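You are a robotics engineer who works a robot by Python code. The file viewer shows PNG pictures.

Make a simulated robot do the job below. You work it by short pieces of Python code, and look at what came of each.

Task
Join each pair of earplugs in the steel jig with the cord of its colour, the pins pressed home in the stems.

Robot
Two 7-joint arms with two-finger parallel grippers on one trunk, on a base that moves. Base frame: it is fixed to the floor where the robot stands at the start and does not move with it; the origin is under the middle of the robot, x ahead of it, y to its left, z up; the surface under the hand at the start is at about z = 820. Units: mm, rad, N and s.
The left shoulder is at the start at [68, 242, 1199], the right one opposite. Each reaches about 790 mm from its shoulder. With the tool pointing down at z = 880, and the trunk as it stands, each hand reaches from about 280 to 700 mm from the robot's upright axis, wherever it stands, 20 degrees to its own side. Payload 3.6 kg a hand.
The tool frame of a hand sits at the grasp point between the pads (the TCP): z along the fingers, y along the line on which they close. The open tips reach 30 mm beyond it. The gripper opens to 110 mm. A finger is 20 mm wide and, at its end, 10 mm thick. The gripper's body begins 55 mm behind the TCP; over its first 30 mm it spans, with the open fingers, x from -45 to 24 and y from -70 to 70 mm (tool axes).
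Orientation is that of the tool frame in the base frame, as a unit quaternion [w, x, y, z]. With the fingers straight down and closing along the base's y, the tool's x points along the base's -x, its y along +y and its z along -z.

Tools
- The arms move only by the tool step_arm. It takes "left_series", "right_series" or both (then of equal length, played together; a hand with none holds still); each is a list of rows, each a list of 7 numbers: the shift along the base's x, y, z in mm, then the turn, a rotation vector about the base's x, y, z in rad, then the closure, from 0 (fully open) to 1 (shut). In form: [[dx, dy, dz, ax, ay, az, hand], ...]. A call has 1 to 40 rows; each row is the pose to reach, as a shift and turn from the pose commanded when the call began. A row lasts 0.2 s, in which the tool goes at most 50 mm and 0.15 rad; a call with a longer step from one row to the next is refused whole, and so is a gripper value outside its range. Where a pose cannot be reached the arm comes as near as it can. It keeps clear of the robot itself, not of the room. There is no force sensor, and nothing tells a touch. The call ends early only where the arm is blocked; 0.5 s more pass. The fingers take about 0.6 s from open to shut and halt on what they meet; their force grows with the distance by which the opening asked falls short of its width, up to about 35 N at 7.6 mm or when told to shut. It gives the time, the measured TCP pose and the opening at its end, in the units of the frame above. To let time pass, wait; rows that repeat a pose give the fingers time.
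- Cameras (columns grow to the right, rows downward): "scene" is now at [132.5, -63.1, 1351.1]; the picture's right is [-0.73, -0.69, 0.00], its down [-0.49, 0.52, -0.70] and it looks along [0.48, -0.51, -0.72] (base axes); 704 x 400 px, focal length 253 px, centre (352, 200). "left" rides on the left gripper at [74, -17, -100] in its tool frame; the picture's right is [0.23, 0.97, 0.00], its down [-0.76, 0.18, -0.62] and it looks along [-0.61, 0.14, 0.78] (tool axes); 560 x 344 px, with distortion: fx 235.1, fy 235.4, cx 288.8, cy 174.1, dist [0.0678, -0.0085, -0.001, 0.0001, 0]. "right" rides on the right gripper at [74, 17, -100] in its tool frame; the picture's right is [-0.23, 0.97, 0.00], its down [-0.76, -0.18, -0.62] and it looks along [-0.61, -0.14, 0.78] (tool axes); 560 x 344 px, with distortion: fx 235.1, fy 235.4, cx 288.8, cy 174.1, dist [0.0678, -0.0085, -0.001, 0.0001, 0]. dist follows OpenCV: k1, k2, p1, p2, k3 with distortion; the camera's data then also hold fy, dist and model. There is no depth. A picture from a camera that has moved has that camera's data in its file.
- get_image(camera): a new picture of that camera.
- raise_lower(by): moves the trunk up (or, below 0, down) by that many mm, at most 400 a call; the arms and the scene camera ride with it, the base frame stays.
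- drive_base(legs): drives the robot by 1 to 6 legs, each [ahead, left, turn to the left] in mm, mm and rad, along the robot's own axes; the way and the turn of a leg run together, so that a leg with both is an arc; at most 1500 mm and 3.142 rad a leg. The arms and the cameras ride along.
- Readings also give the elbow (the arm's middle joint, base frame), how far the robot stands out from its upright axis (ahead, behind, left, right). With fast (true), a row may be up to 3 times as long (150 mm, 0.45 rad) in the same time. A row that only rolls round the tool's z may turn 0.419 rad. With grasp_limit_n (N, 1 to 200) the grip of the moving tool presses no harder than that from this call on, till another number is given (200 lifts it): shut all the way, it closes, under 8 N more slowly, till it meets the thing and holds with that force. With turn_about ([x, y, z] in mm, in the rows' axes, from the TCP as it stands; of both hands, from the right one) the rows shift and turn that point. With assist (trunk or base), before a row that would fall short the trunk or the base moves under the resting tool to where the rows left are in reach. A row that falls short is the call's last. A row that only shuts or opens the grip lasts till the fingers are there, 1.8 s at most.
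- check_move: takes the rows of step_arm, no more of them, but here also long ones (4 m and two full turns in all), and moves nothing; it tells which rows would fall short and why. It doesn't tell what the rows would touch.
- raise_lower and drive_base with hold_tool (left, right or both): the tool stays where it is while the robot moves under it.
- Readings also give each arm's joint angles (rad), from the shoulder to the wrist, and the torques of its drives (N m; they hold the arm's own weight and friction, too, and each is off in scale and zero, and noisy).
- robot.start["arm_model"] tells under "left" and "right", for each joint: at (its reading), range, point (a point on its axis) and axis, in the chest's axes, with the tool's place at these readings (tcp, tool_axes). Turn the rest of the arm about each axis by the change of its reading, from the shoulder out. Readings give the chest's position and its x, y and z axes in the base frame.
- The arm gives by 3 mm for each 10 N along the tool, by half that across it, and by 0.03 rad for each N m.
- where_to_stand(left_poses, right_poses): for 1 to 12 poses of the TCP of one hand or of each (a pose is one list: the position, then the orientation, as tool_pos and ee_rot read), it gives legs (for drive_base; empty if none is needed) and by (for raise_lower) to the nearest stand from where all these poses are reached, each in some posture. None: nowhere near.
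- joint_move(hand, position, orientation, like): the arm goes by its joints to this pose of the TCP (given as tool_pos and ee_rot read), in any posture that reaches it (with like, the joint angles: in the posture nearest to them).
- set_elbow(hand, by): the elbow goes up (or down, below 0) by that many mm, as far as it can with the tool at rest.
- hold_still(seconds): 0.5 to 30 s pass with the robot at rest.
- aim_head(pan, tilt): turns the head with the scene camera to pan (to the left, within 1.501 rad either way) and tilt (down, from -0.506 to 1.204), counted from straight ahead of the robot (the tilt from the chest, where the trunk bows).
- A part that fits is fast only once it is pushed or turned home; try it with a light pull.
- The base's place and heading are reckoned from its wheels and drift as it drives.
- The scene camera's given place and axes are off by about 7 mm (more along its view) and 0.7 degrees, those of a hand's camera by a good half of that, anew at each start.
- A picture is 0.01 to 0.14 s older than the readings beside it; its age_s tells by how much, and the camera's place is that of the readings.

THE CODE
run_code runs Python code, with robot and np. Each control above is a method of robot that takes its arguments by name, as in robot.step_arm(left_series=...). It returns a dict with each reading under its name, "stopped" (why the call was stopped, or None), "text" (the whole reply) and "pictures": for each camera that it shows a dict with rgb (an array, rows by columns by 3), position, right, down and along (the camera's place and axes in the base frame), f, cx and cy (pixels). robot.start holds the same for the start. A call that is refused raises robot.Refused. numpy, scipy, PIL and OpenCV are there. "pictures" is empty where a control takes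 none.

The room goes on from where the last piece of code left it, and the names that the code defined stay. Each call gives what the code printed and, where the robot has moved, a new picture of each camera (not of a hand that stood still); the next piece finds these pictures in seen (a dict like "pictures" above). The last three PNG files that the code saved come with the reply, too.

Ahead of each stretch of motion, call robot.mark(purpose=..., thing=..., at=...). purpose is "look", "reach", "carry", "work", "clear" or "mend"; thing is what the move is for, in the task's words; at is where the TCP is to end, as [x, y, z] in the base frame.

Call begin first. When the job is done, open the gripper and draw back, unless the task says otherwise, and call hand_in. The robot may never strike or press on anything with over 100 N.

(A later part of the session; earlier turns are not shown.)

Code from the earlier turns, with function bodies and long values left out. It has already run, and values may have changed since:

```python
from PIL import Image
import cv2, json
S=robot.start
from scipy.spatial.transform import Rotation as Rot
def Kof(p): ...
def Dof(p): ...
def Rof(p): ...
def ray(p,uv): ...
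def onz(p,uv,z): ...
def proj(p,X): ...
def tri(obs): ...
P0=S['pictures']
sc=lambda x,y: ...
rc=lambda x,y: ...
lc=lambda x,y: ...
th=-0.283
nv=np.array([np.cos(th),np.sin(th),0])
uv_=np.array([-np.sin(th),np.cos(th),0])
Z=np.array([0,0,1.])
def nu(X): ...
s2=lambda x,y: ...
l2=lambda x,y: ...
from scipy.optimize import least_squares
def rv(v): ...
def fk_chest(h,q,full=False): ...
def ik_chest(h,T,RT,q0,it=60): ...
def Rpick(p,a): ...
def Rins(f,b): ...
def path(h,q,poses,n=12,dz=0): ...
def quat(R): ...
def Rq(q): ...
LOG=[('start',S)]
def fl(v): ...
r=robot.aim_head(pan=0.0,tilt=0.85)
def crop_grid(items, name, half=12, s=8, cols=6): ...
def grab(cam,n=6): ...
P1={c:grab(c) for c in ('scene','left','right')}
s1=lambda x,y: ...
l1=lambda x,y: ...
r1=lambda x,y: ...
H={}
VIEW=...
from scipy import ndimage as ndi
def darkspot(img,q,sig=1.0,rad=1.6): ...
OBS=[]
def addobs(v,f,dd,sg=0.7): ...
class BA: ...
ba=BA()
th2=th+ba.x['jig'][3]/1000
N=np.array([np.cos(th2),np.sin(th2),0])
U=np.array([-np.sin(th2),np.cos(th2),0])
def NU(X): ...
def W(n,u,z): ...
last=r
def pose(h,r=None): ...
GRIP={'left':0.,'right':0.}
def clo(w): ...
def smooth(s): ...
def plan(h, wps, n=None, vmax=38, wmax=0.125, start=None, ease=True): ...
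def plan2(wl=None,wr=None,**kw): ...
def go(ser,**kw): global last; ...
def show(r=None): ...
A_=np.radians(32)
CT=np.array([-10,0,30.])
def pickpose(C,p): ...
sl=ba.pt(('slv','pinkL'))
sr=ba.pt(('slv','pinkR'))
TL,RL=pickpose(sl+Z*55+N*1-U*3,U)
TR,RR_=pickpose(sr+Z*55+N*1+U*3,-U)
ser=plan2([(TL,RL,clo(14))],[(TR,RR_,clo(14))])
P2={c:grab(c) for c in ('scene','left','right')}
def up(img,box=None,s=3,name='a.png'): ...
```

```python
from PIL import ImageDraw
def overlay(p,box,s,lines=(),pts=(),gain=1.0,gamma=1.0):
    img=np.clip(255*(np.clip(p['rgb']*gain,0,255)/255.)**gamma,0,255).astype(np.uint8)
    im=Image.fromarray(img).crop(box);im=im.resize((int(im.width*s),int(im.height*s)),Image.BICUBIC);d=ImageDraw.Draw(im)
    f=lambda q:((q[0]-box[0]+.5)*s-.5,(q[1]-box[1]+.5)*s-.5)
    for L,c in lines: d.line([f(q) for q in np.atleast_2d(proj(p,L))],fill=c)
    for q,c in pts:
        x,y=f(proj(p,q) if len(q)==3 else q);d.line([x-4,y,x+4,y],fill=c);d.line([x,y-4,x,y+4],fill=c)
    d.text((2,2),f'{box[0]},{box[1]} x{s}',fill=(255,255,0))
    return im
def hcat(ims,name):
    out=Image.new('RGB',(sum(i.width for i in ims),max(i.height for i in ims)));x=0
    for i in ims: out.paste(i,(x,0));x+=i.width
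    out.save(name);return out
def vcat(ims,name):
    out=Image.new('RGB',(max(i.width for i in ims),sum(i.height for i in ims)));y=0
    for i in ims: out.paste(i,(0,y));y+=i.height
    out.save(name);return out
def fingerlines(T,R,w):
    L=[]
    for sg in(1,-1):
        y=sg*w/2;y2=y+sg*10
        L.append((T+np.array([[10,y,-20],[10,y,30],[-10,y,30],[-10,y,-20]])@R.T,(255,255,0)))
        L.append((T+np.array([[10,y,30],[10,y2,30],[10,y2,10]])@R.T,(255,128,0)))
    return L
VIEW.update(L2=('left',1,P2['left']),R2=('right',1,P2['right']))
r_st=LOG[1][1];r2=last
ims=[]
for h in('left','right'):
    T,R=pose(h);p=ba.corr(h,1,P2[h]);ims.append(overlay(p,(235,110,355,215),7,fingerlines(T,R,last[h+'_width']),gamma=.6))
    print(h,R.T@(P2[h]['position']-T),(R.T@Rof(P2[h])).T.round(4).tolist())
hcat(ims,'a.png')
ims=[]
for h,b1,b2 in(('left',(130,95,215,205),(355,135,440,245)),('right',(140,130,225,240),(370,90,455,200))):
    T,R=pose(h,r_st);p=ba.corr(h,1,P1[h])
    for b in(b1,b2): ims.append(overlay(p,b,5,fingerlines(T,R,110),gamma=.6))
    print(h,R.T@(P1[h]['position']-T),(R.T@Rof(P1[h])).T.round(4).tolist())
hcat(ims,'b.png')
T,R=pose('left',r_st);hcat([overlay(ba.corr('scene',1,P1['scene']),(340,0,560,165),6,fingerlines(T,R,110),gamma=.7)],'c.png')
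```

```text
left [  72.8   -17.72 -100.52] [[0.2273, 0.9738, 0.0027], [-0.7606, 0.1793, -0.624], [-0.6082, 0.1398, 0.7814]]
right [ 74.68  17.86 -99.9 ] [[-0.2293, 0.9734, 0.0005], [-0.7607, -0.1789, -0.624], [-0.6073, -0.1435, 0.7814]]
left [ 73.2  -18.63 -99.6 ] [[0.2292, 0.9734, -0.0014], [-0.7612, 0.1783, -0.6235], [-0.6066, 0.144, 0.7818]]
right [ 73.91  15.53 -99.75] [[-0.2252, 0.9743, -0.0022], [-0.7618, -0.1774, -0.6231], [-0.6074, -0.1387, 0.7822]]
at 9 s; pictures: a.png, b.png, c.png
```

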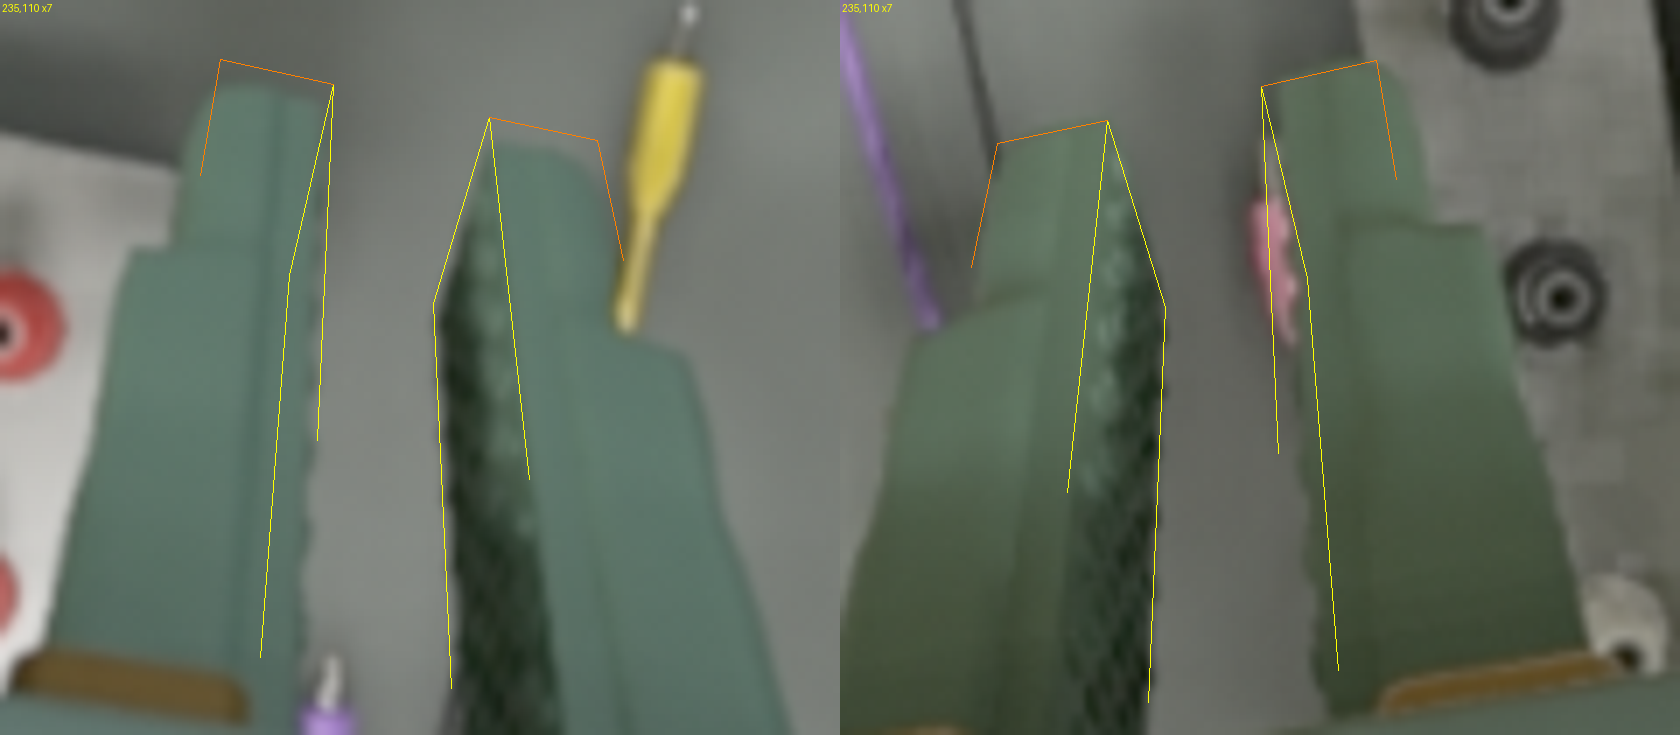

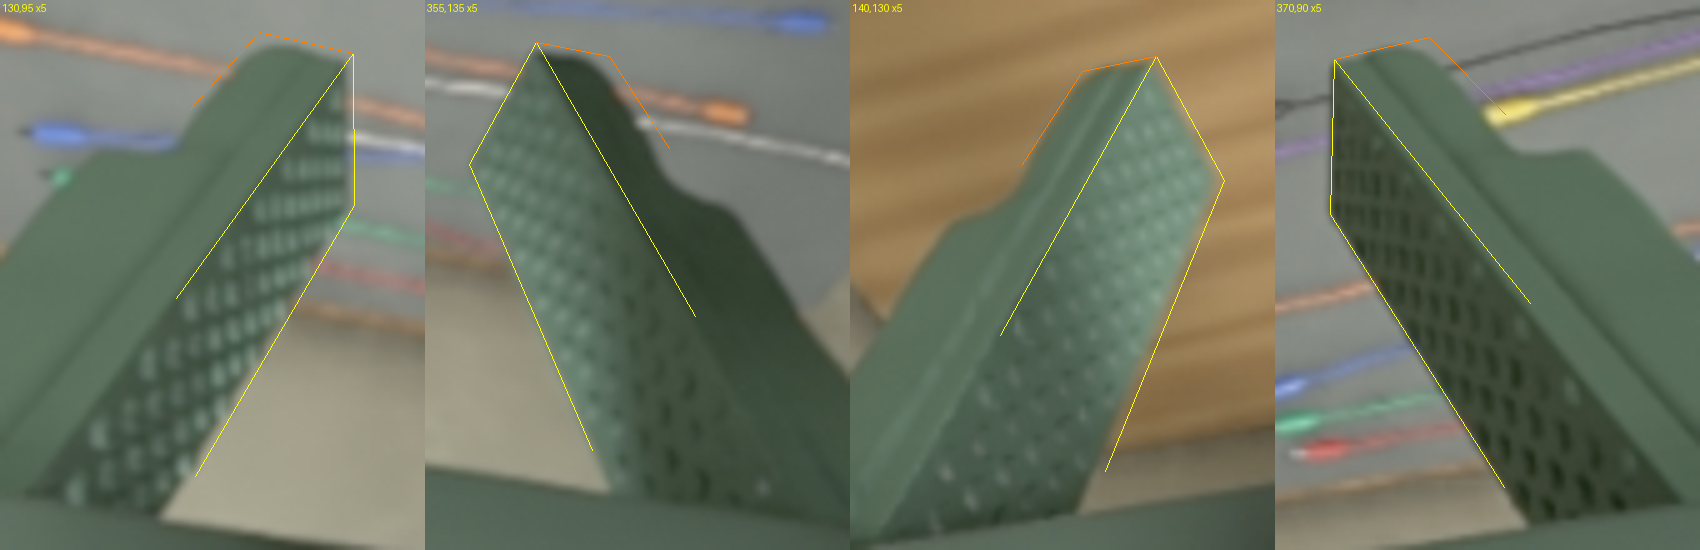

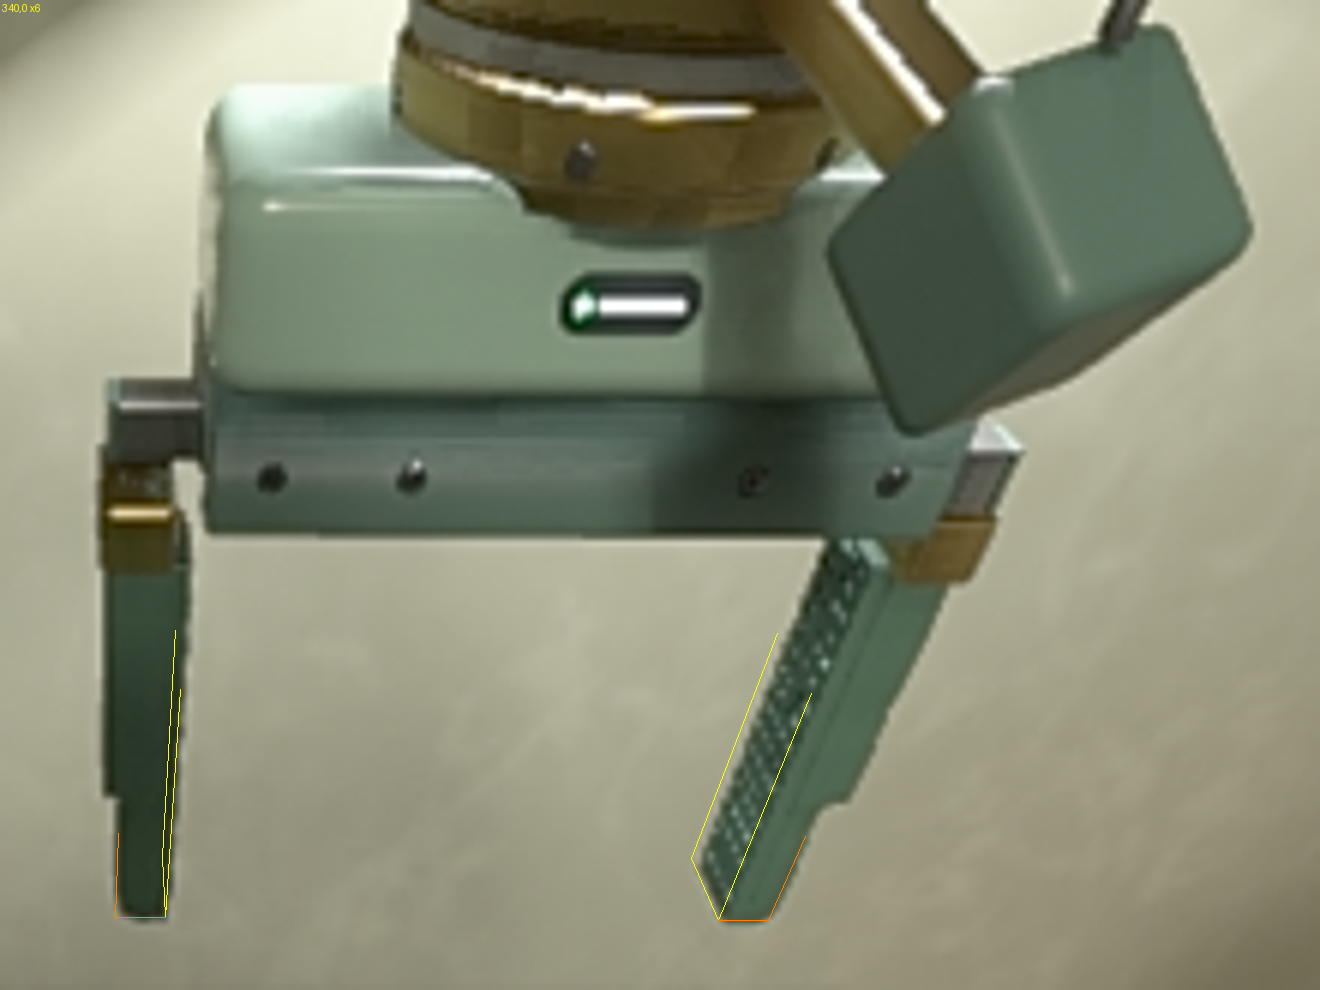

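```python
def mountnom(h):
    sg=-1 if h=='left' else 1;ph=np.radians(13.11);e=np.arctan2(0.6238,0.7816)
    rad=np.array([np.cos(ph),sg*np.sin(ph),0]);al=-np.sin(e)*rad+np.cos(e)*Z;dn=-np.cos(e)*rad-np.sin(e)*Z
    return rad*76.0-100*Z,np.array([np.cross(dn,al),dn,al]).T
MN={h:mountnom(h) for h in('left','right')};print(MN)
def tool_from_cam(h,p):
    o,Rm=MN[h];R=Rof(p)@Rm.T;return np.array(p['position'])-R@o,R
for h in('left','right'):
    for rr,PP in((S,P0),(r_st,P1),(r2,P2)):
        T,R=tool_from_cam(h,PP[h]);t,Rr=pose(h,rr);print(h,T,t-T,Rot.from_matrix(Rr@R.T).as_rotvec()*1000)
print(P1['scene']['position'],P2['scene']['position'],Rot.from_matrix(Rof(P1['scene'])@Rof(P2['scene']).T).as_rotvec()*1000)
ims=[]
for v,b in(('L2',(195,50,535,260)),):
    p=ba.cam(v,dict(ba.x))
    ims.append(overlay(p,b,5,pts=[(ba.pt(k),(0,255,255)) for k in ba.x if k[0] in('slv','pt')]+[(ba.pt(('hole',i)),(0,255,255)) for i in range(18)],gamma=.7))
hcat(ims,'a.png')
p=ba.cam('R2');hcat([overlay(p,(40,20,380,250),5,pts=[(ba.pt(k),(0,255,255)) for k in ba.x if k[0] in('slv','pt')]+[(ba.pt(('hole',i)),(0,255,255)) for i in range(18)],gamma=.7)],'b.png')
```

```text
{'left': (array([  74.02,  -17.24, -100.  ]), array([[ 0.23, -0.76, -0.61],
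       [ 0.97,  0.18,  0.14],
       [ 0.  , -0.62,  0.78]])), 'right': (array([  74.02,   17.24, -100.  ]), array([[-0.23, -0.76, -0.61],
       [ 0.97, -0.18, -0.14],
       [ 0.  , -0.62,  0.78]]))}
left [ 404.88  -74.91 1178.75] [ 1.02  1.21 -0.05] [-0.66  0.54  0.22]
left [ 338.19 -536.84 1179.47] [-0.39  1.24  0.43] [-1.42 -0.35 -2.42]
left [ 488.35 -178.15  916.67] [1.05 1.15 0.23] [ 0.35 -2.08 -1.77]
right [ 356.2  -445.78 1125.01] [0.8  2.18 0.19] [-0.05 -0.3  -0.69]
right [ 189.92 -880.53 1125.58] [0.28 1.33 0.32] [-2.34  0.22 -1.67]
right [ 329.67 -734.5   918.7 ] [ 0.53  0.5  -0.3 ] [0.32 1.82 1.85]
[ 119.7 -397.6 1346.6] [ 120.5 -397.4 1345. ] [ 0.36 -0.19 -0.15]
at 9 s; pictures: a.png, b.png
```

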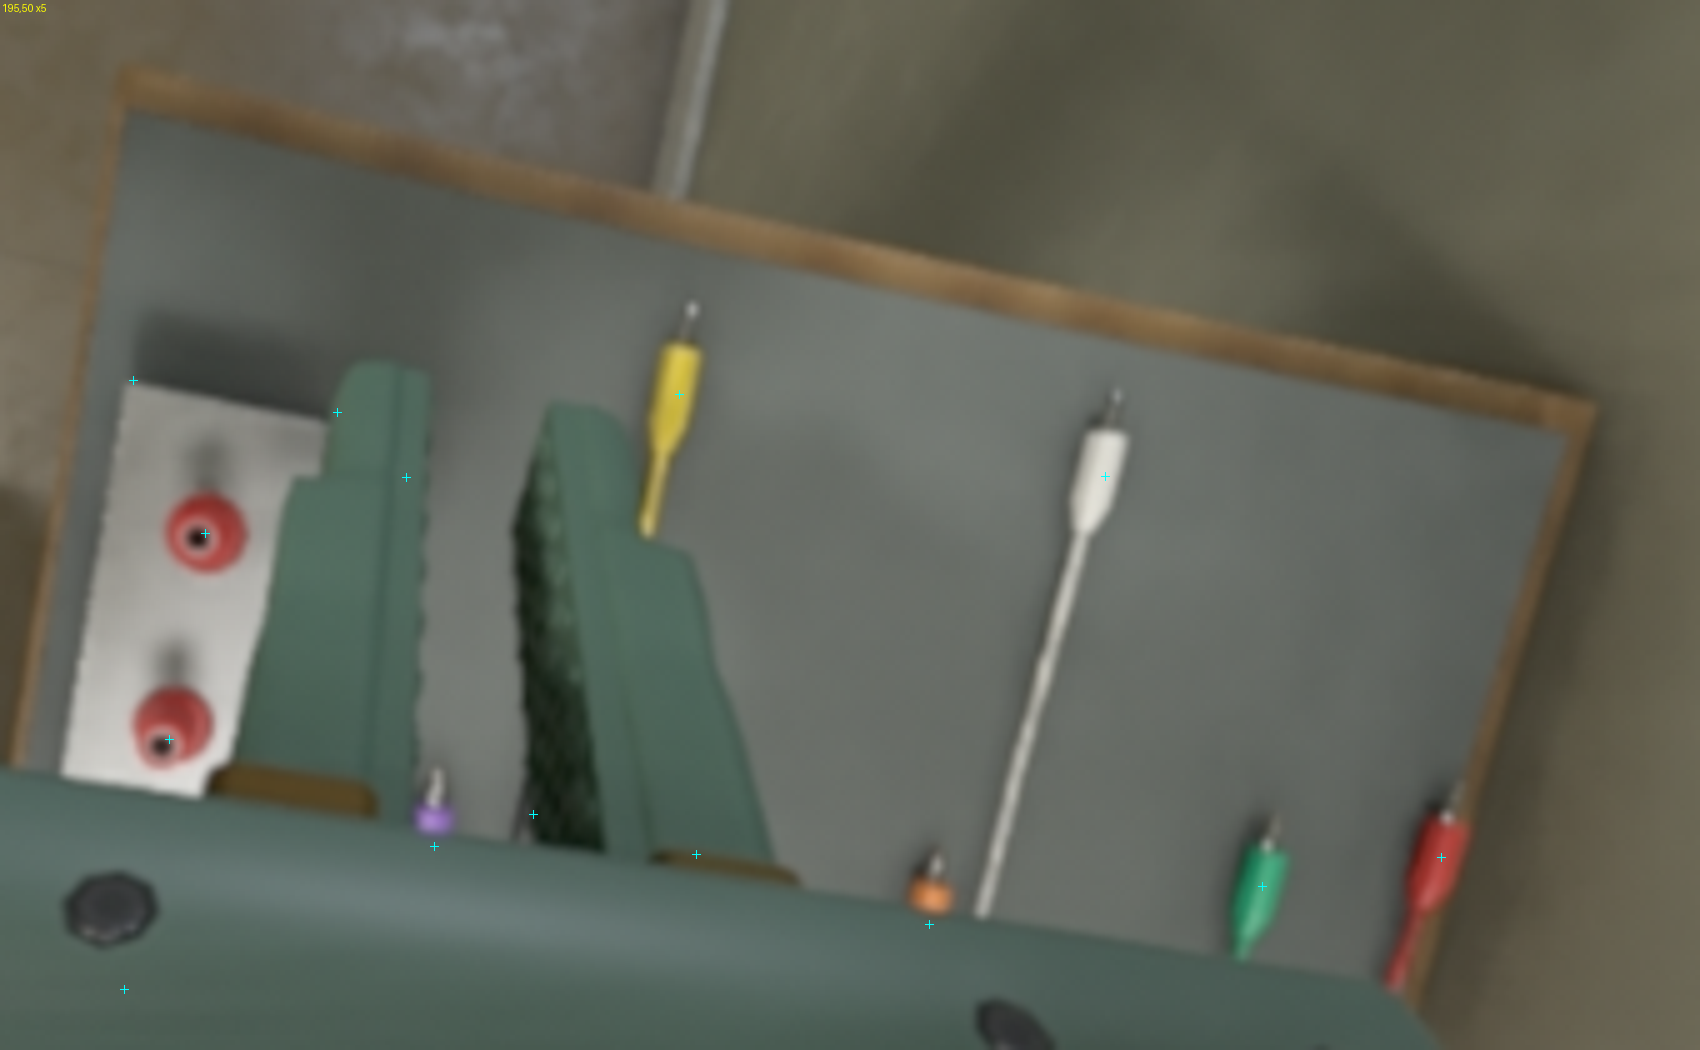

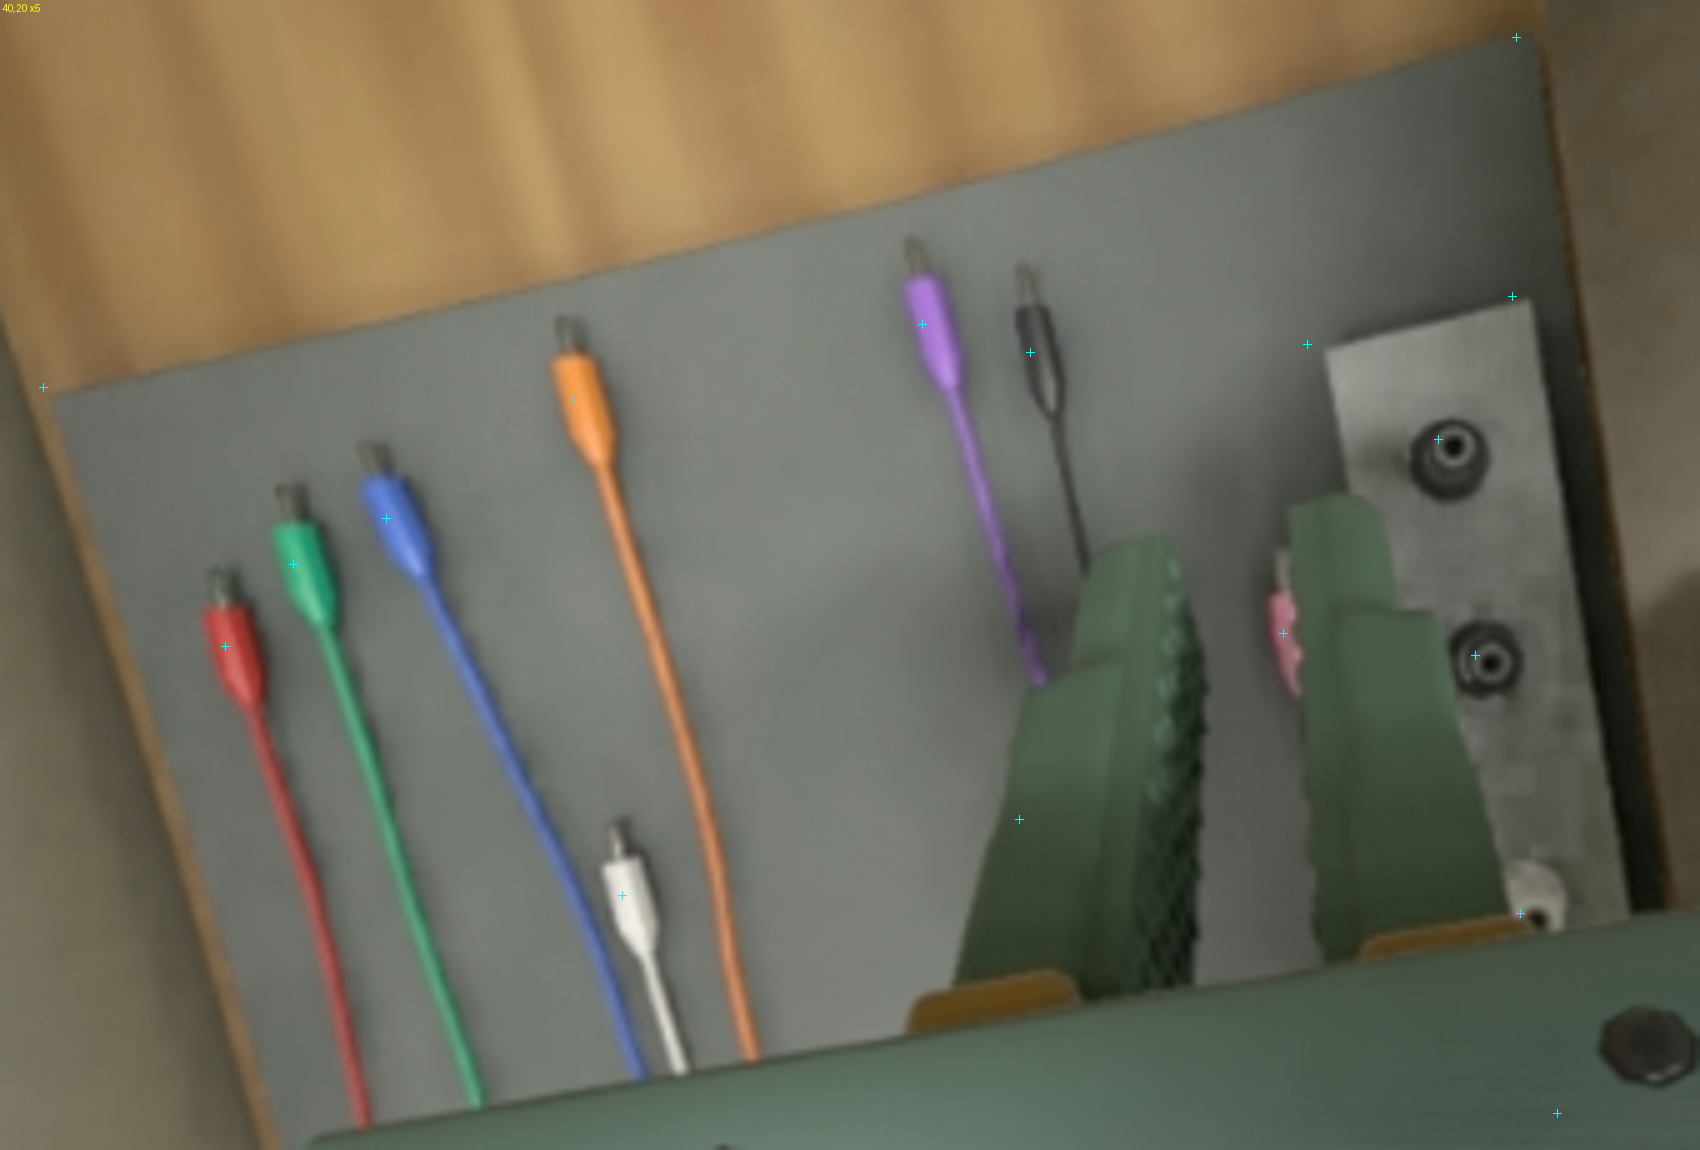

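```python
def cf(x0,y0,s): return lambda x,y:((x+.5)/s-.5+x0,(y+.5)/s-.5+y0)
fL2=cf(195,50,5);fR2=cf(40,20,5)
for v,f,dd in(('L2',fL2,{0:(197,538),1:(161,746)}),('R2',fR2,{17:(1453,446),16:(1491,663)})):
    for i,q in dd.items(): OBS.append((v,('hole',i),np.array(darkspot(VIEW[v][2]['rgb'],f(*q),sig=2)),0.2))
addobs('L2',fL2,{('pt','jigFL'):(127,383),('pt','matFL'):(127,110),('pt','matBL'):(1568,435),('slv','yellowL'):(675,396),('slv','whiteL'):(1097,481),('slv','greenL'):(1259,895),('slv','redL'):(1438,864)},0.5)
addobs('R2',fR2,{('pt','jigFR'):(1530,299),('pt','jigBR'):(1325,351),('pt','matBR'):(54,398),('slv','purpleR'):(934,331),('slv','blackR'):(1041,358),('slv','orangeR'):(585,406),('slv','blueR'):(398,524),('slv','greenR'):(308,571),('slv','redR'):(236,654),('slv','whiteR'):(632,905)},0.5)
addobs('L0',lc,{('pt','matFL'):(1057,266),('pt','matBL'):(864,691)},0.8)
OBS=[o for o in OBS if o[1]!=('pt','matFR')]
ba.x.pop(('pt','matFR'),None)
def sample(img,P):
    P=np.asarray(P,np.float32);return np.stack([ndi.map_coordinates(img[...,c],[P[...,1],P[...,0]],order=3,mode='nearest',prefilter=False) for c in range(3)],-1)
def edge(img,q,nrm,rad=2.5,tang=1.0):
    nrm=np.array(nrm)/np.linalg.norm(nrm);tg=np.array([-nrm[1],nrm[0]]);t=np.arange(-rad-.5,rad+.51,.1)
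    P=np.array(q)[None,None]+t[None,:,None]*nrm+np.linspace(-tang,tang,3)[:,None,None]*tg
    v=sample(img,P).mean(0);g=np.linalg.norm(v[10:]-v[:-10],axis=1);tt=t[5:-5];i=np.argmax(g)
    if i in(0,len(g)-1): return None,0
    return np.array(q)+tt[i]*nrm,g[i]
def linear(img): return (255*(np.clip(img,0,255)/255.)**1.0).astype(np.float32)
# finger edges in the tool frame: (kind, sign, w, t)
def fpt(kind,sg,w,t,d):
    y=w/2+d[0]
    if kind=='top': return np.array([10+d[2],sg*(y+t),30+d[3]])
    if kind=='tip': return np.array([t,sg*y,30+d[3]])
    if kind=='rear': return np.array([-10-d[2],sg*y,t])
    if kind=='out': return np.array([10+d[2],sg*(w/2+10+d[1]),t])
def toolcam(h,m):
    o,R=MN[h];o=o+R@m[:3];R=R@rv(m[3:]/1000);q=dict(P2[h]);q.update(position=o,right=R[:,0],down=R[:,1],along=R[:,2]);return q
FE=[]
def finger_edges(h,p,w,m,d,rad):
    tc=toolcam(h,m);out=[];img=linear(p['rgb']);cs=-1 if h=='left' else 1
    for sg in(1,-1):
        ks=[('top',t) for t in(1.5,3,4.5)]+[('out',t) for t in(14,18,22)]
        if w>60 or sg!=cs: ks+=[('tip',t) for t in(-7,-3,1,5)]+[('rear',t) for t in(25,18,10,2,-6)]
        for k,t in ks:
            a=proj(tc,fpt(k,sg,w,t,d));b=proj(tc,fpt(k,sg,w,t+.5,d));tg=(b-a)/np.linalg.norm(b-a);nr=np.array([-tg[1],tg[0]])
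            e,g=edge(img,a,nr,rad)
            if e is not None and g>5: out.append((h,k,sg,w,t,e,nr))
    return out
m0={'left':np.array([0,-1.7,0,0,0,0.]),'right':np.array([-.7,0,0,0,0,0.])};d0=np.zeros(4)
for it in range(3):
    FE=[]
    for h in m0:
        for PP,w in((P0,110),(P1,110),(P2,14)): FE+=finger_edges(h,PP[h],w,m0[h],d0,3.5 if it==0 else 1.8)
    def resf(z):
        tc={'left':toolcam('left',z[:6]),'right':toolcam('right',z[6:12])}
        return np.r_[[(proj(tc[h],fpt(k,sg,w,t,z[12:]))-e)@nr/.4 for h,k,sg,w,t,e,nr in FE],z[:12]/np.tile([2.3,2.3,3.3,4.5,4.5,4.5],2),z[12:]/[.7,1,.3,.3]]
    sol=least_squares(resf,np.r_[m0['left'],m0['right'],d0],loss='soft_l1');m0={'left':sol.x[:6],'right':sol.x[6:12]};d0=sol.x[12:]
    print(len(FE),sol.x,np.median(np.abs(sol.fun[:len(FE)]))*.4)
ims=[]
for h in('left','right'):
    tc=toolcam(h,m0[h]);tc['rgb']=P2[h]['rgb'];ims.append(overlay(tc,(235,110,355,215),7,fingerlines(np.zeros(3),np.eye(3),14),pts=[(e[5],(0,255,255)) for e in FE if e[0]==h and e[3]==14],gamma=.6))
hcat(ims,'a.png')
ims=[]
for h,b1,b2 in(('left',(130,95,215,205),(355,135,440,245)),('right',(140,130,225,240),(370,90,455,200))):
    tc=toolcam(h,m0[h]);tc['rgb']=P1[h]['rgb']
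    for b in(b1,b2): ims.append(overlay(tc,b,5,fingerlines(np.zeros(3),np.eye(3),110),pts=[(e[5],(0,255,255)) for e in FE if e[0]==h and e[3]==110],gamma=.6))
hcat(ims,'b.png')
```

```text
158 [-0.05  0.48 -3.89  0.87 -0.31  1.79 -1.94  1.29 -1.08 -3.74 11.31  3.29  1.06  0.7  -0.32  0.04] 0.21266000620966077
158 [-0.01  0.42 -3.59  0.89 -0.27  1.63 -1.32  1.51 -0.76 -2.21  7.7   2.54  0.96  0.53 -0.32  0.03] 0.18512202320109672
158 [ 0.04  0.39 -3.55  0.83 -0.53  1.48 -1.3   1.45 -0.73 -2.45  7.61  2.52  0.95  0.52 -0.32  0.04] 0.18987009910737532
at 9 s; pictures: a.png, b.png
```

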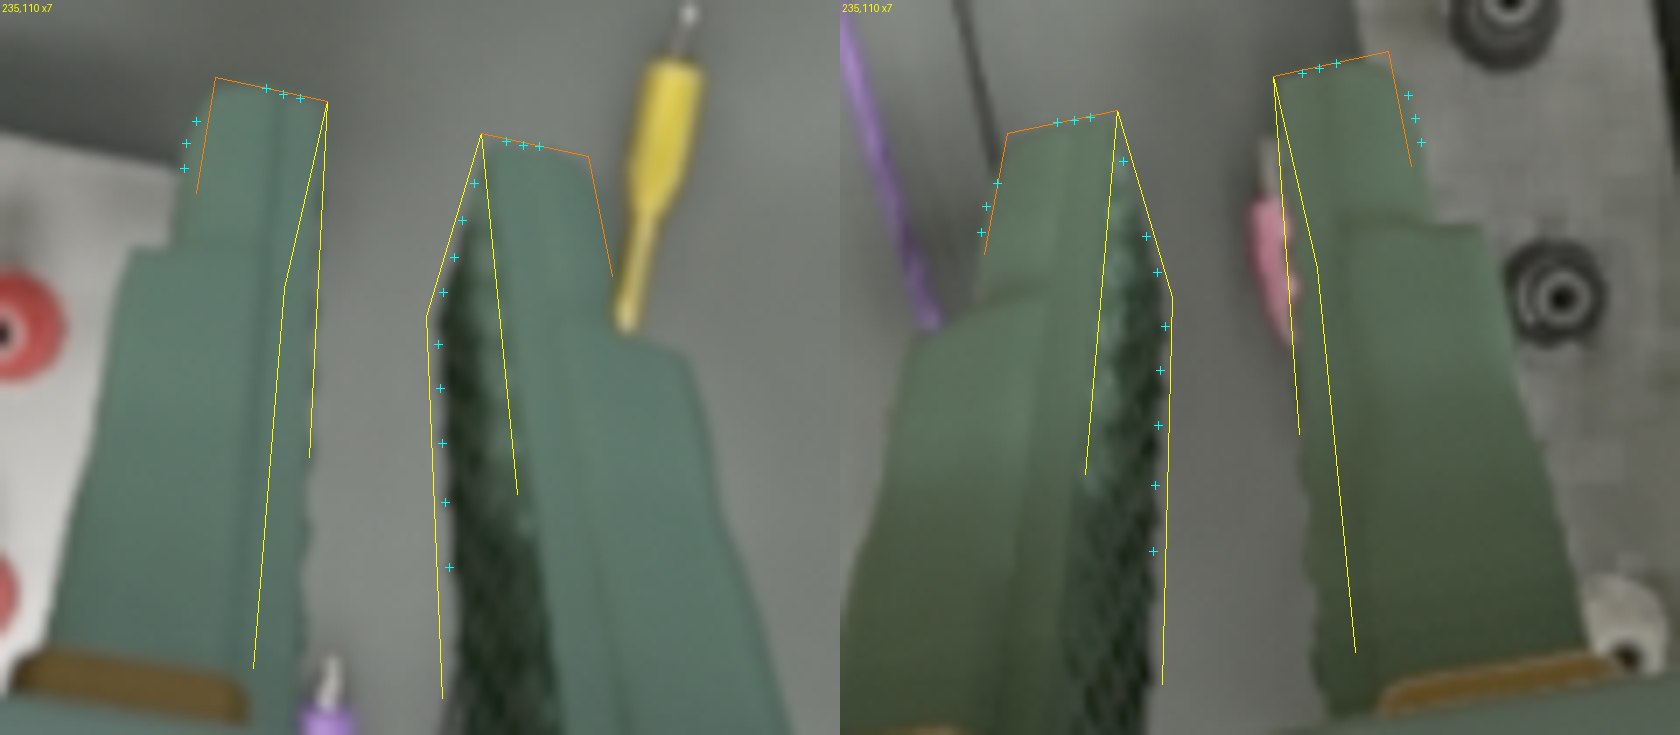

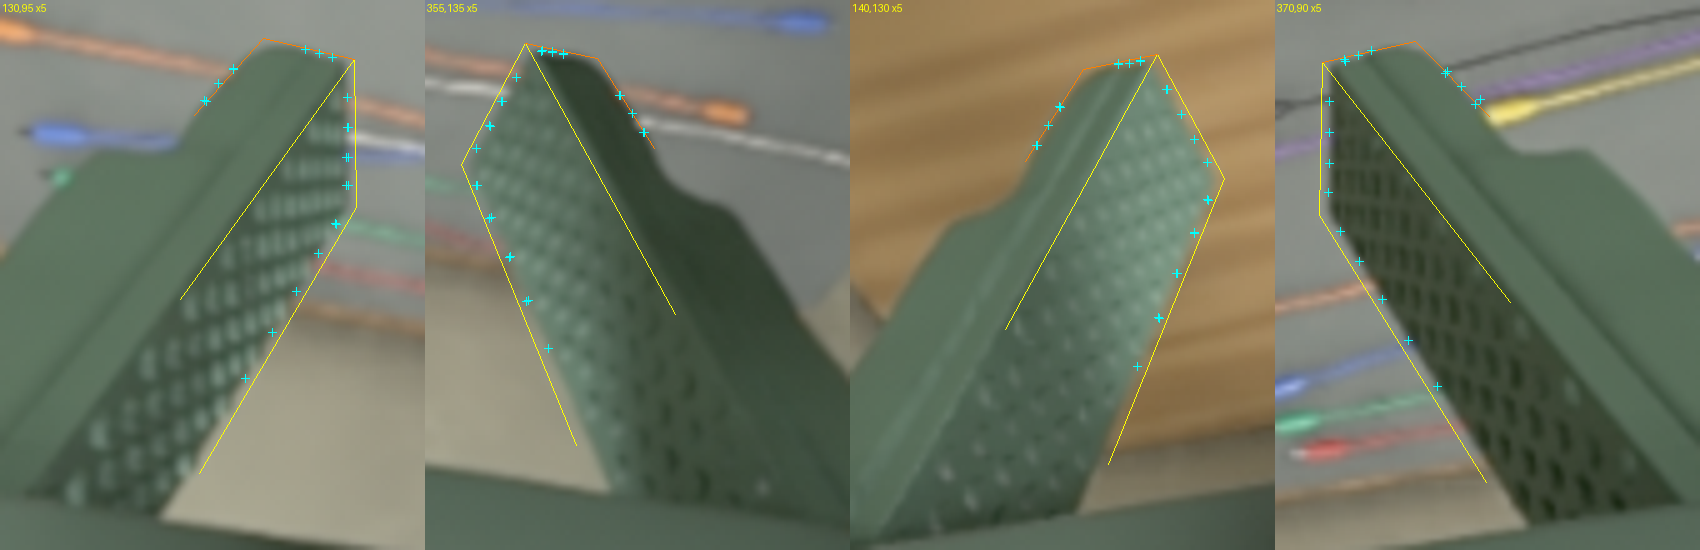

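```python
Hs=sol.jac.T@sol.jac;Cf=np.linalg.inv(Hs)[:12,:12]*2;LF=np.linalg.cholesky(np.linalg.inv(Cf)).T;MF=sol.x[:12].copy()
print(np.sqrt(np.diag(Cf)))
JIT=np.array([.3,.3,.3,1.2,1.2,1.2])
def solve(s,quiet=False):
    x=s.x
    for v,(c,st,p) in VIEW.items():
        x.setdefault(('jit',v),np.zeros(6))
        if st!=1: x.setdefault(('stand',st),np.zeros(3))
    for v,k,q,sg in OBS:
        if k[0]=='slv' and k not in x: x[k]=onz(VIEW[v][2],q,832)[:2]
        if k[0]=='pt' and k not in x: x[k]=onz(VIEW[v][2],q,835)
    keys=list(x);ix=np.cumsum([0]+[len(x[k]) for k in keys])
    un=lambda z:{k:z[ix[i]:ix[i+1]] for i,k in enumerate(keys)}
    byv={}
    for o in OBS: byv.setdefault(o[0],[]).append(o)
    def res(z,det=False):
        y=un(z);out=[];dd={}
        for v,os_ in byv.items():
            e=(np.atleast_2d(proj(s.cam(v,y),[s.pt(o[1],y) for o in os_]))-[o[2] for o in os_]);dd[v]=e
            out.append((e/np.array([o[3] for o in os_])[:,None]).ravel())
        if det: return dd
        out.append(LF@(np.r_[y[('mount','left')],y[('mount','right')]]-MF))
        out.append(y[('mount','scene')]/np.array([4,4,6,8,8,8.]))
        out.append((y['jig'][4:]-[72,32])/.03)
        for k in keys:
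            if k[0]=='stand': out.append(y[k]/[10,10,15])
            if k[0]=='jit': out.append(y[k]/JIT)
        return np.concatenate(out)
    so=least_squares(res,np.concatenate([x[k] for k in keys]),loss='soft_l1',f_scale=2)
    s.x=un(so.x);C=np.linalg.pinv(so.jac.T@so.jac);s.sd=un(np.sqrt(np.diag(C)));s.res=res(so.x,True);s.byv=byv
    print({v:round(float(np.sqrt((e**2).mean())),2) for v,e in s.res.items()})
    for k in keys:
        if k in('jig','zs') or k[0] in('mount','stand') or (k[0]=='jit' and not quiet): print(k,s.x[k],'+-',s.sd[k])
solve(ba)
th2=th+ba.x['jig'][3]/1000
N=np.array([np.cos(th2),np.sin(th2),0]);U=np.array([-np.sin(th2),np.cos(th2),0])
for k in sorted(k for k in ba.x if k[0] in('slv','pt')): print(k,NU(ba.pt(k)))
print(NU(ba.pt(('hole',0))),NU(ba.pt(('hole',17))))
for v,f,dd in(('L2',fL2,dict(ytip=(693,302),yfront=(683,345),yfl=(665,342),yfr=(701,348),ytaper=(670,425),yend=(663,457))),('R2',fR2,dict(tip=(911,238),front=(923,279),fl=(905,283),fr=(941,276),taper=(943,360),end=(952,393),pinkedge=(1270,597),pinktip=(1281,546)))):
    for k,q in dd.items(): print(v,k,NU(onz(ba.cam(v),f(*q),ba.x['zs'][0])))
```

```text
[0.68 0.86 0.6  5.49 4.03 1.61 0.76 0.91 0.59 6.02 4.59 1.66]
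{'R0': 0.19, 'L0': 0.23, 'L1': 0.17, 'R1': 0.25, 'S1': 0.15, 'S0': 0.24, 'L2': 0.08, 'R2': 0.08}
jig [ 487.85 -342.2   862.62   12.21   71.98   32.  ] +- [0.27 0.28 0.64 0.79 0.03 0.03]
zs [834.54] +- [0.77]
('mount', 'scene') [  0.3    4.14   1.   -11.37   2.33  -3.73] +- [1.2  1.67 0.71 2.71 1.91 1.41]
('mount', 'left') [-0.71  0.22 -2.68  2.52  3.94  2.66] +- [0.25 0.37 0.54 1.73 1.44 1.03]
('mount', 'right') [-0.65  1.15  0.11 -1.53  3.7   2.34] +- [0.22 0.4  0.55 1.95 1.29 0.96]
('jit', 'R0') [-0.01  0.08  0.23  0.19 -0.41  0.31] +- [0.29 0.29 0.27 0.96 1.07 1.09]
('stand', 0) [-0.78  5.07  6.57] +- [0.55 0.49 1.46]
('jit', 'L0') [-0.   -0.    0.04 -0.08 -0.18 -0.06] +- [0.29 0.29 0.29 1.   1.05 1.11]
('jit', 'S0') [ 0.01 -0.07  0.02 -0.8  -0.2  -0.31] +- [0.3  0.3  0.3  1.09 1.03 1.06]
('jit', 'L1') [ 0.02  0.14  0.06  1.26 -0.28 -0.01] +- [0.28 0.29 0.26 1.03 1.02 0.99]
('jit', 'R1') [ 0.06  0.11 -0.09  0.2  -0.04 -0.35] +- [0.29 0.29 0.29 0.99 1.01 1.06]
('jit', 'S1') [-0.06  0.06 -0.03  0.54  0.83  0.32] +- [0.3  0.3  0.3  1.07 1.06 1.06]
('jit', 'L2') [ 0.04  0.1  -0.15  0.45  0.13  0.36] +- [0.28 0.28 0.29 1.16 1.15 1.13]
('jit', 'R2') [-0.05 -0.54 -0.07 -1.31  0.21 -0.03] +- [0.27 0.38 0.27 1.35 1.14 1.07]
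('pt', 'jigBL') [499.78 -22.02 847.12]
('pt', 'jigBR') [ 499.79 -673.19  845.67]
('pt', 'jigFL') [467.54 -23.3  846.12]
('pt', 'jigFR') [ 467.34 -673.31  846.31]
('pt', 'matBL') [723.62  18.96 840.72]
('pt', 'matBR') [ 734.01 -716.49  830.92]
('pt', 'matFL') [458.33  21.01 829.55]
('slv', 'blackL') [548.53 -86.26 834.54]
('slv', 'blackR') [ 548.06 -685.22  834.54]
('slv', 'blueL') [580.82 -88.69 834.54]
('slv', 'blueR') [ 672.82 -681.07  834.54]
('slv', 'greenL') [695.68 -77.12 834.54]
('slv', 'greenR') [ 692.55 -676.17  834.54]
('slv', 'orangeL') [629.72 -94.88 834.54]
('slv', 'orangeR') [ 631.84 -694.3   834.54]
('slv', 'pinkL') [513.67 -29.71 834.54]
('slv', 'pinkR') [ 513.65 -629.12  834.54]
('slv', 'purpleL') [531.33 -95.03 834.54]
('slv', 'purpleR') [ 565.74 -693.59  834.54]
('slv', 'redL') [730.73 -64.93 834.54]
('slv', 'redR') [ 710.97 -664.12  834.54]
('slv', 'whiteL') [641.78  -5.   834.54]
('slv', 'whiteR') [ 647.73 -604.    834.54]
('slv', 'yellowL') [559.18  -5.62 834.54]
('slv', 'yellowR') [ 568.11 -605.17  834.54]
[483.64 -44.2  862.62] [ 483.64 -652.05  862.62]
L2 ytip [558.79  10.98 834.54]
L2 yfront [558.67   3.42 834.54]
L2 yfl [555.34   3.26 834.54]
L2 yfr [562.01   3.58 834.54]
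L2 ytaper [559.43 -10.66 834.54]
L2 yend [559.41 -16.44 834.54]
R2 tip [ 566.14 -709.15  834.54]
R2 front [ 565.67 -702.28  834.54]
R2 fl [ 568.97 -702.33  834.54]
R2 fr [ 562.41 -702.07  834.54]
R2 taper [ 565.36 -688.6   834.54]
R2 end [ 565.08 -682.91  834.54]
R2 pinkedge [ 516.69 -637.34  834.54]
R2 pinktip [ 513.12 -645.55  834.54]
at 9 s; pictures: none, as the robot has not moved
```

```python
STAND=1
def pics(cams=('left','right'),n=6): return {c:grab(c,n) for c in cams}
PP=P2
def truepose(h,p=None):
    p=p or PP[h];T,R=tool_from_cam(h,p)
    return T,R
def move(wl=None,wr=None,**kw):
    d={h:w for h,w in(('left',wl),('right',wr)) if w};st={h:truepose(h) for h in d}
    gk={k:kw.pop(k) for k in('grasp_limit_n',) if k in kw};chk=kw.pop('check',False);n0=kw.pop('n',0)
    n=max([len(plan(h,w,start=st[h],**kw)) for h,w in d.items()]+[n0])
    ser={h+'_series':plan(h,w,n=n,start=st[h],**kw) for h,w in d.items()}
    if chk: print(n,robot.check_move(**ser)['text']);return ser
    r=go(ser,**gk);refresh();return r
def refresh(cams=('left','right')):
    global PP
    PP=dict(PP);PP.update(pics(cams))
def corner(h):
    T,R=truepose(h);return T+R@CT
CL=W(519.2,-32,852);CR=W(519.2,-626.4,852)
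TL,RL=pickpose(CL,U);TR,RR_=pickpose(CR,-U)
robot.mark(purpose='reach',thing='pink cord, both sleeves',at=fl(TL-20*Z))
move([(TL,RL,GRIP['left'])],[(TR,RR_,GRIP['right'])],vmax=15);show()
for h,R_ in(('left',RL),('right',RR_)): print(h,NU(corner(h)),Rot.from_matrix(truepose(h)[1]@R_.T).as_rotvec()*1000)
def jiglines():
    return [(np.array([W(499.7,u,846.2) for u in np.linspace(-22.7,-673.3,60)]),(0,255,255)),(np.array([W(467.5,u,846.2) for u in np.linspace(-22.7,-673.3,60)]),(0,255,255))]
def holes(): return [(ba.pt(('hole',i)),(0,255,255)) for i in range(18)]
def infront(p,pts): return [q for q in pts if (q[0]-p['position'])@p['along']>0.45*np.linalg.norm(q[0]-p['position'])]
ims=[]
for h,b in(('left',(190,70,330,210)),('right',(250,70,390,210))):
    p=ba.corr(h,STAND,PP[h]);u0=-22.7 if h=='left' else -673.3;sg=-1 if h=='left' else 1
    L=[(np.array([W(499.7,u0+sg*90,846.2),W(499.7,u0,846.2),W(467.5,u0,846.2),W(467.5,u0+sg*90,846.2)]),(0,255,255))]
    ims.append(overlay(p,b,6,L,infront(p,holes())+[(W(513.6,-21,834.5),(255,255,0)),(W(513.6,-637.4,834.5),(255,255,0))][(h=='right'):(h=='right')+1],gamma=.7))
hcat(ims,'a.png')
```

```text
left [517.74 -36.54 884.3 ] w 14.0 q [1.34, 0.799, -1.581, 1.829, 1.876, -2.381, 0.375] elb [ 356.21   94.11 1112.2 ]
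right [ 520.42 -617.8   882.6 ] w 13.7 q [1.358, 0.668, -1.606, 1.782, 1.946, -2.426, 0.485] elb [ 379.47 -765.39 1106.  ]
t 10.6 base [-30.6, -353.1, -0.276] chest [16.9, -368.1, 1199.7]
left [517.51 -31.57 852.86] [ 4.2   3.02 -0.87]
right [ 519.78 -626.38  852.19] [3.98 1.71 1.46]
at 11 s; pictures: scene, right, left, a.png
```

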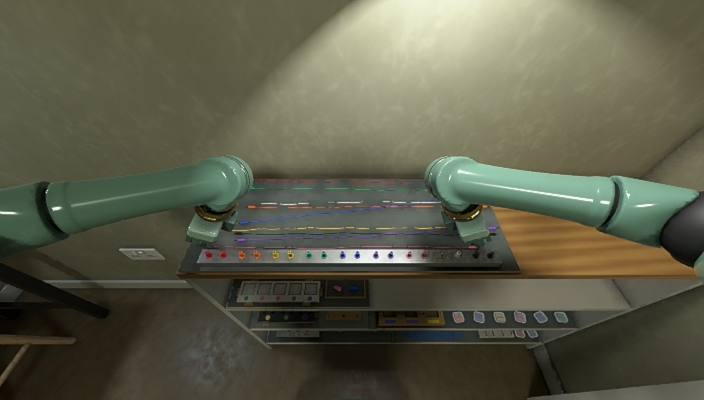

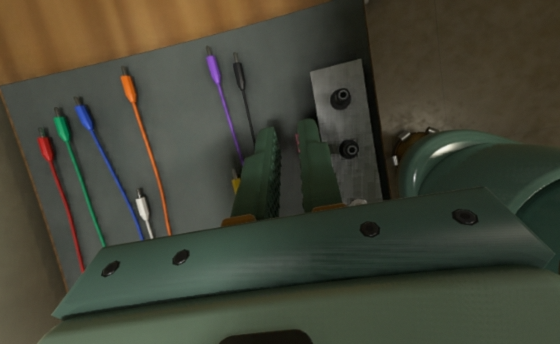

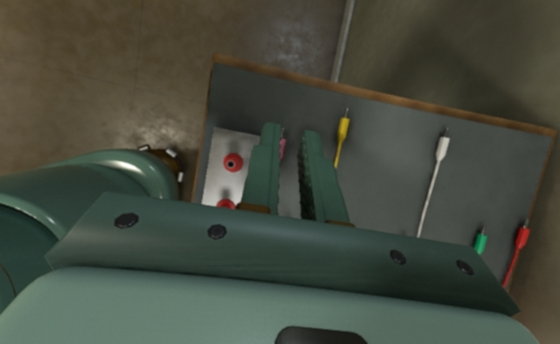

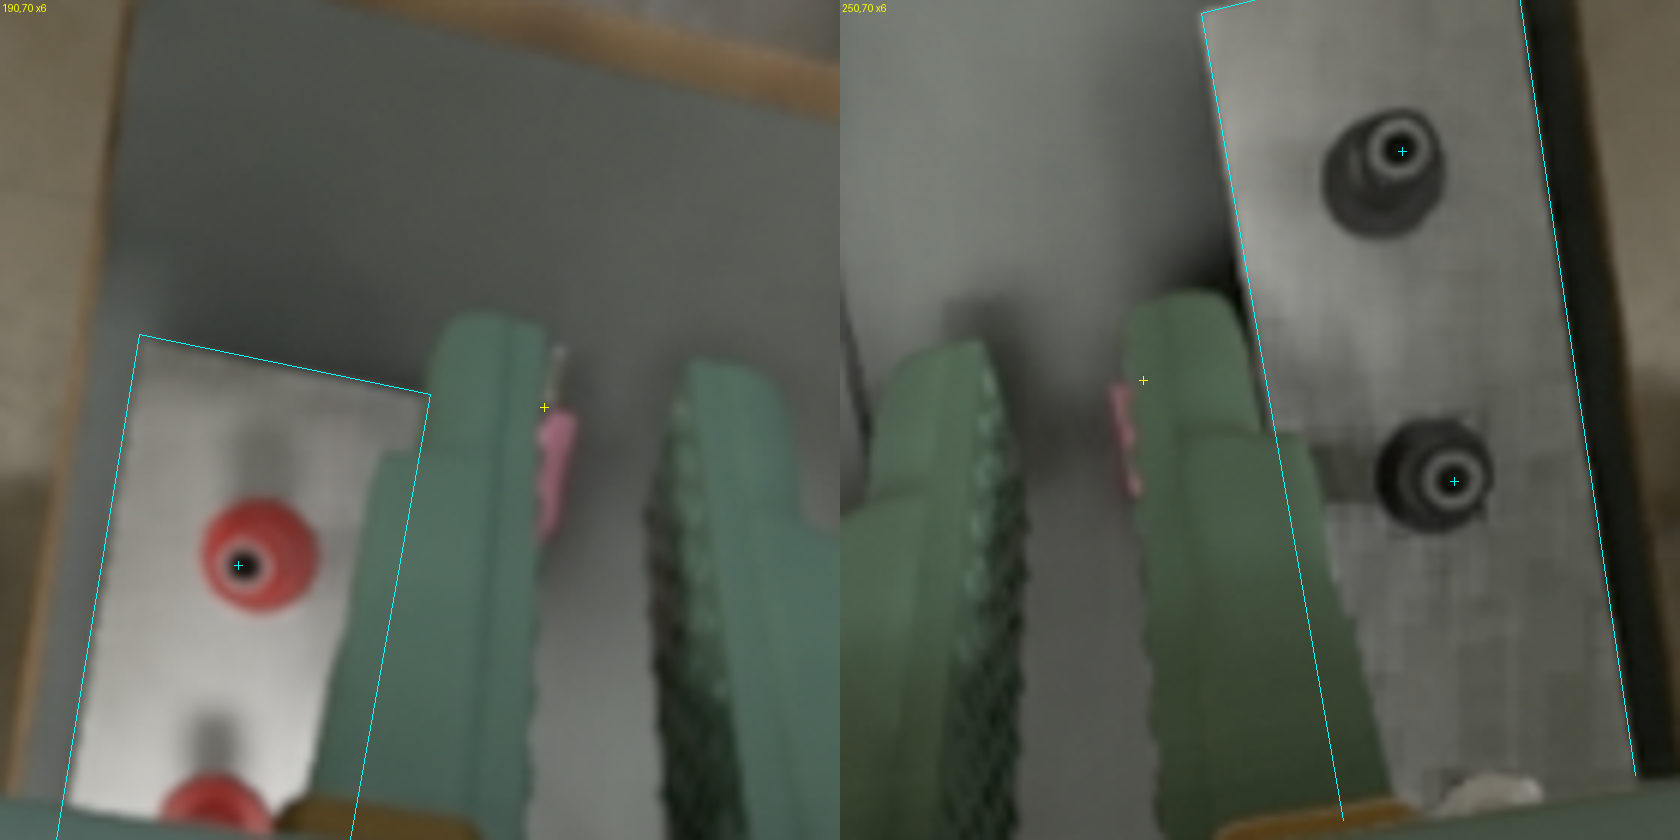

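```python
def rel(dl=None,dr=None,n=3,cl=None,cr=None,**kw):
    # dl/dr: list of waypoints [dn,du,dz] (or with rotvec in NUZ axes), cumulative, played as rows
    ser={}
    for h,d,c in(('left',dl,cl),('right',dr,cr)):
        if d is None: continue
        d=np.atleast_2d(np.array(d,float))
        if d.shape[1]==3: d=np.c_[d,np.zeros((len(d),3))]
        if len(d)==1: d=d*(np.arange(1,n+1)/n)[:,None]
        cs=np.full(len(d),GRIP[h]) if c is None else np.broadcast_to(c,len(d))
        ser[h+'_series']=[fl([*W(*x[:3]),*W(*x[3:]),k]) for x,k in zip(d,cs)]
    b={h:truepose(h) for h in GRIP}
    r=go(ser,**kw);refresh()
    for h in GRIP:
        if h+'_series' in ser:
            T,R=truepose(h);print(h,'asked',NU(ser[h+'_series'][-1][:3]),'got',NU(T-b[h][0]),'rot',NU(Rot.from_matrix(R@b[h][1].T).as_rotvec()*1000),'w',r[h+'_width'])
    return r
rel([[1.0,0,-2],[1.7,0,-6],[1.7,0,-11]],[[0,0,-2],[-.5,0,-6],[-1,0,-10.3]])
for h in GRIP: print(h,NU(corner(h)))
def pickview(name='a.png',F=None):
    ims=[]
    for h,b in(('left',(190,70,330,210)),('right',(250,70,390,210))):
        p=ba.corr(h,STAND,PP[h]);u0=-22.7 if h=='left' else -673.3;sg=-1 if h=='left' else 1
        L=[(np.array([W(499.7,u0+sg*90,846.2),W(499.7,u0,846.2),W(467.5,u0,846.2),W(467.5,u0+sg*90,846.2)]),(0,255,255))]
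        ims.append(overlay(p,b,6,L,infront(p,holes())+[(F[h],(255,255,0))],gamma=.7))
    hcat(ims,name)
FF={'left':W(513.6,-21,834.5),'right':W(513.6,-637.4,834.5)}
pickview(F=FF)
```

```text
left asked [  1.7   0.  -11. ] got [ 1.23 -2.93 -9.17] rot [-1.6  -0.76 -2.61] w 14.0
right asked [ -1.   -0.  -10.3] got [ -1.68   0.19 -10.51] rot [ 0.38  0.79 -2.01] w 13.7
left [518.78 -34.55 843.67]
right [ 518.05 -626.18  841.68]
at 12 s; pictures: scene, right, left, a.png
```

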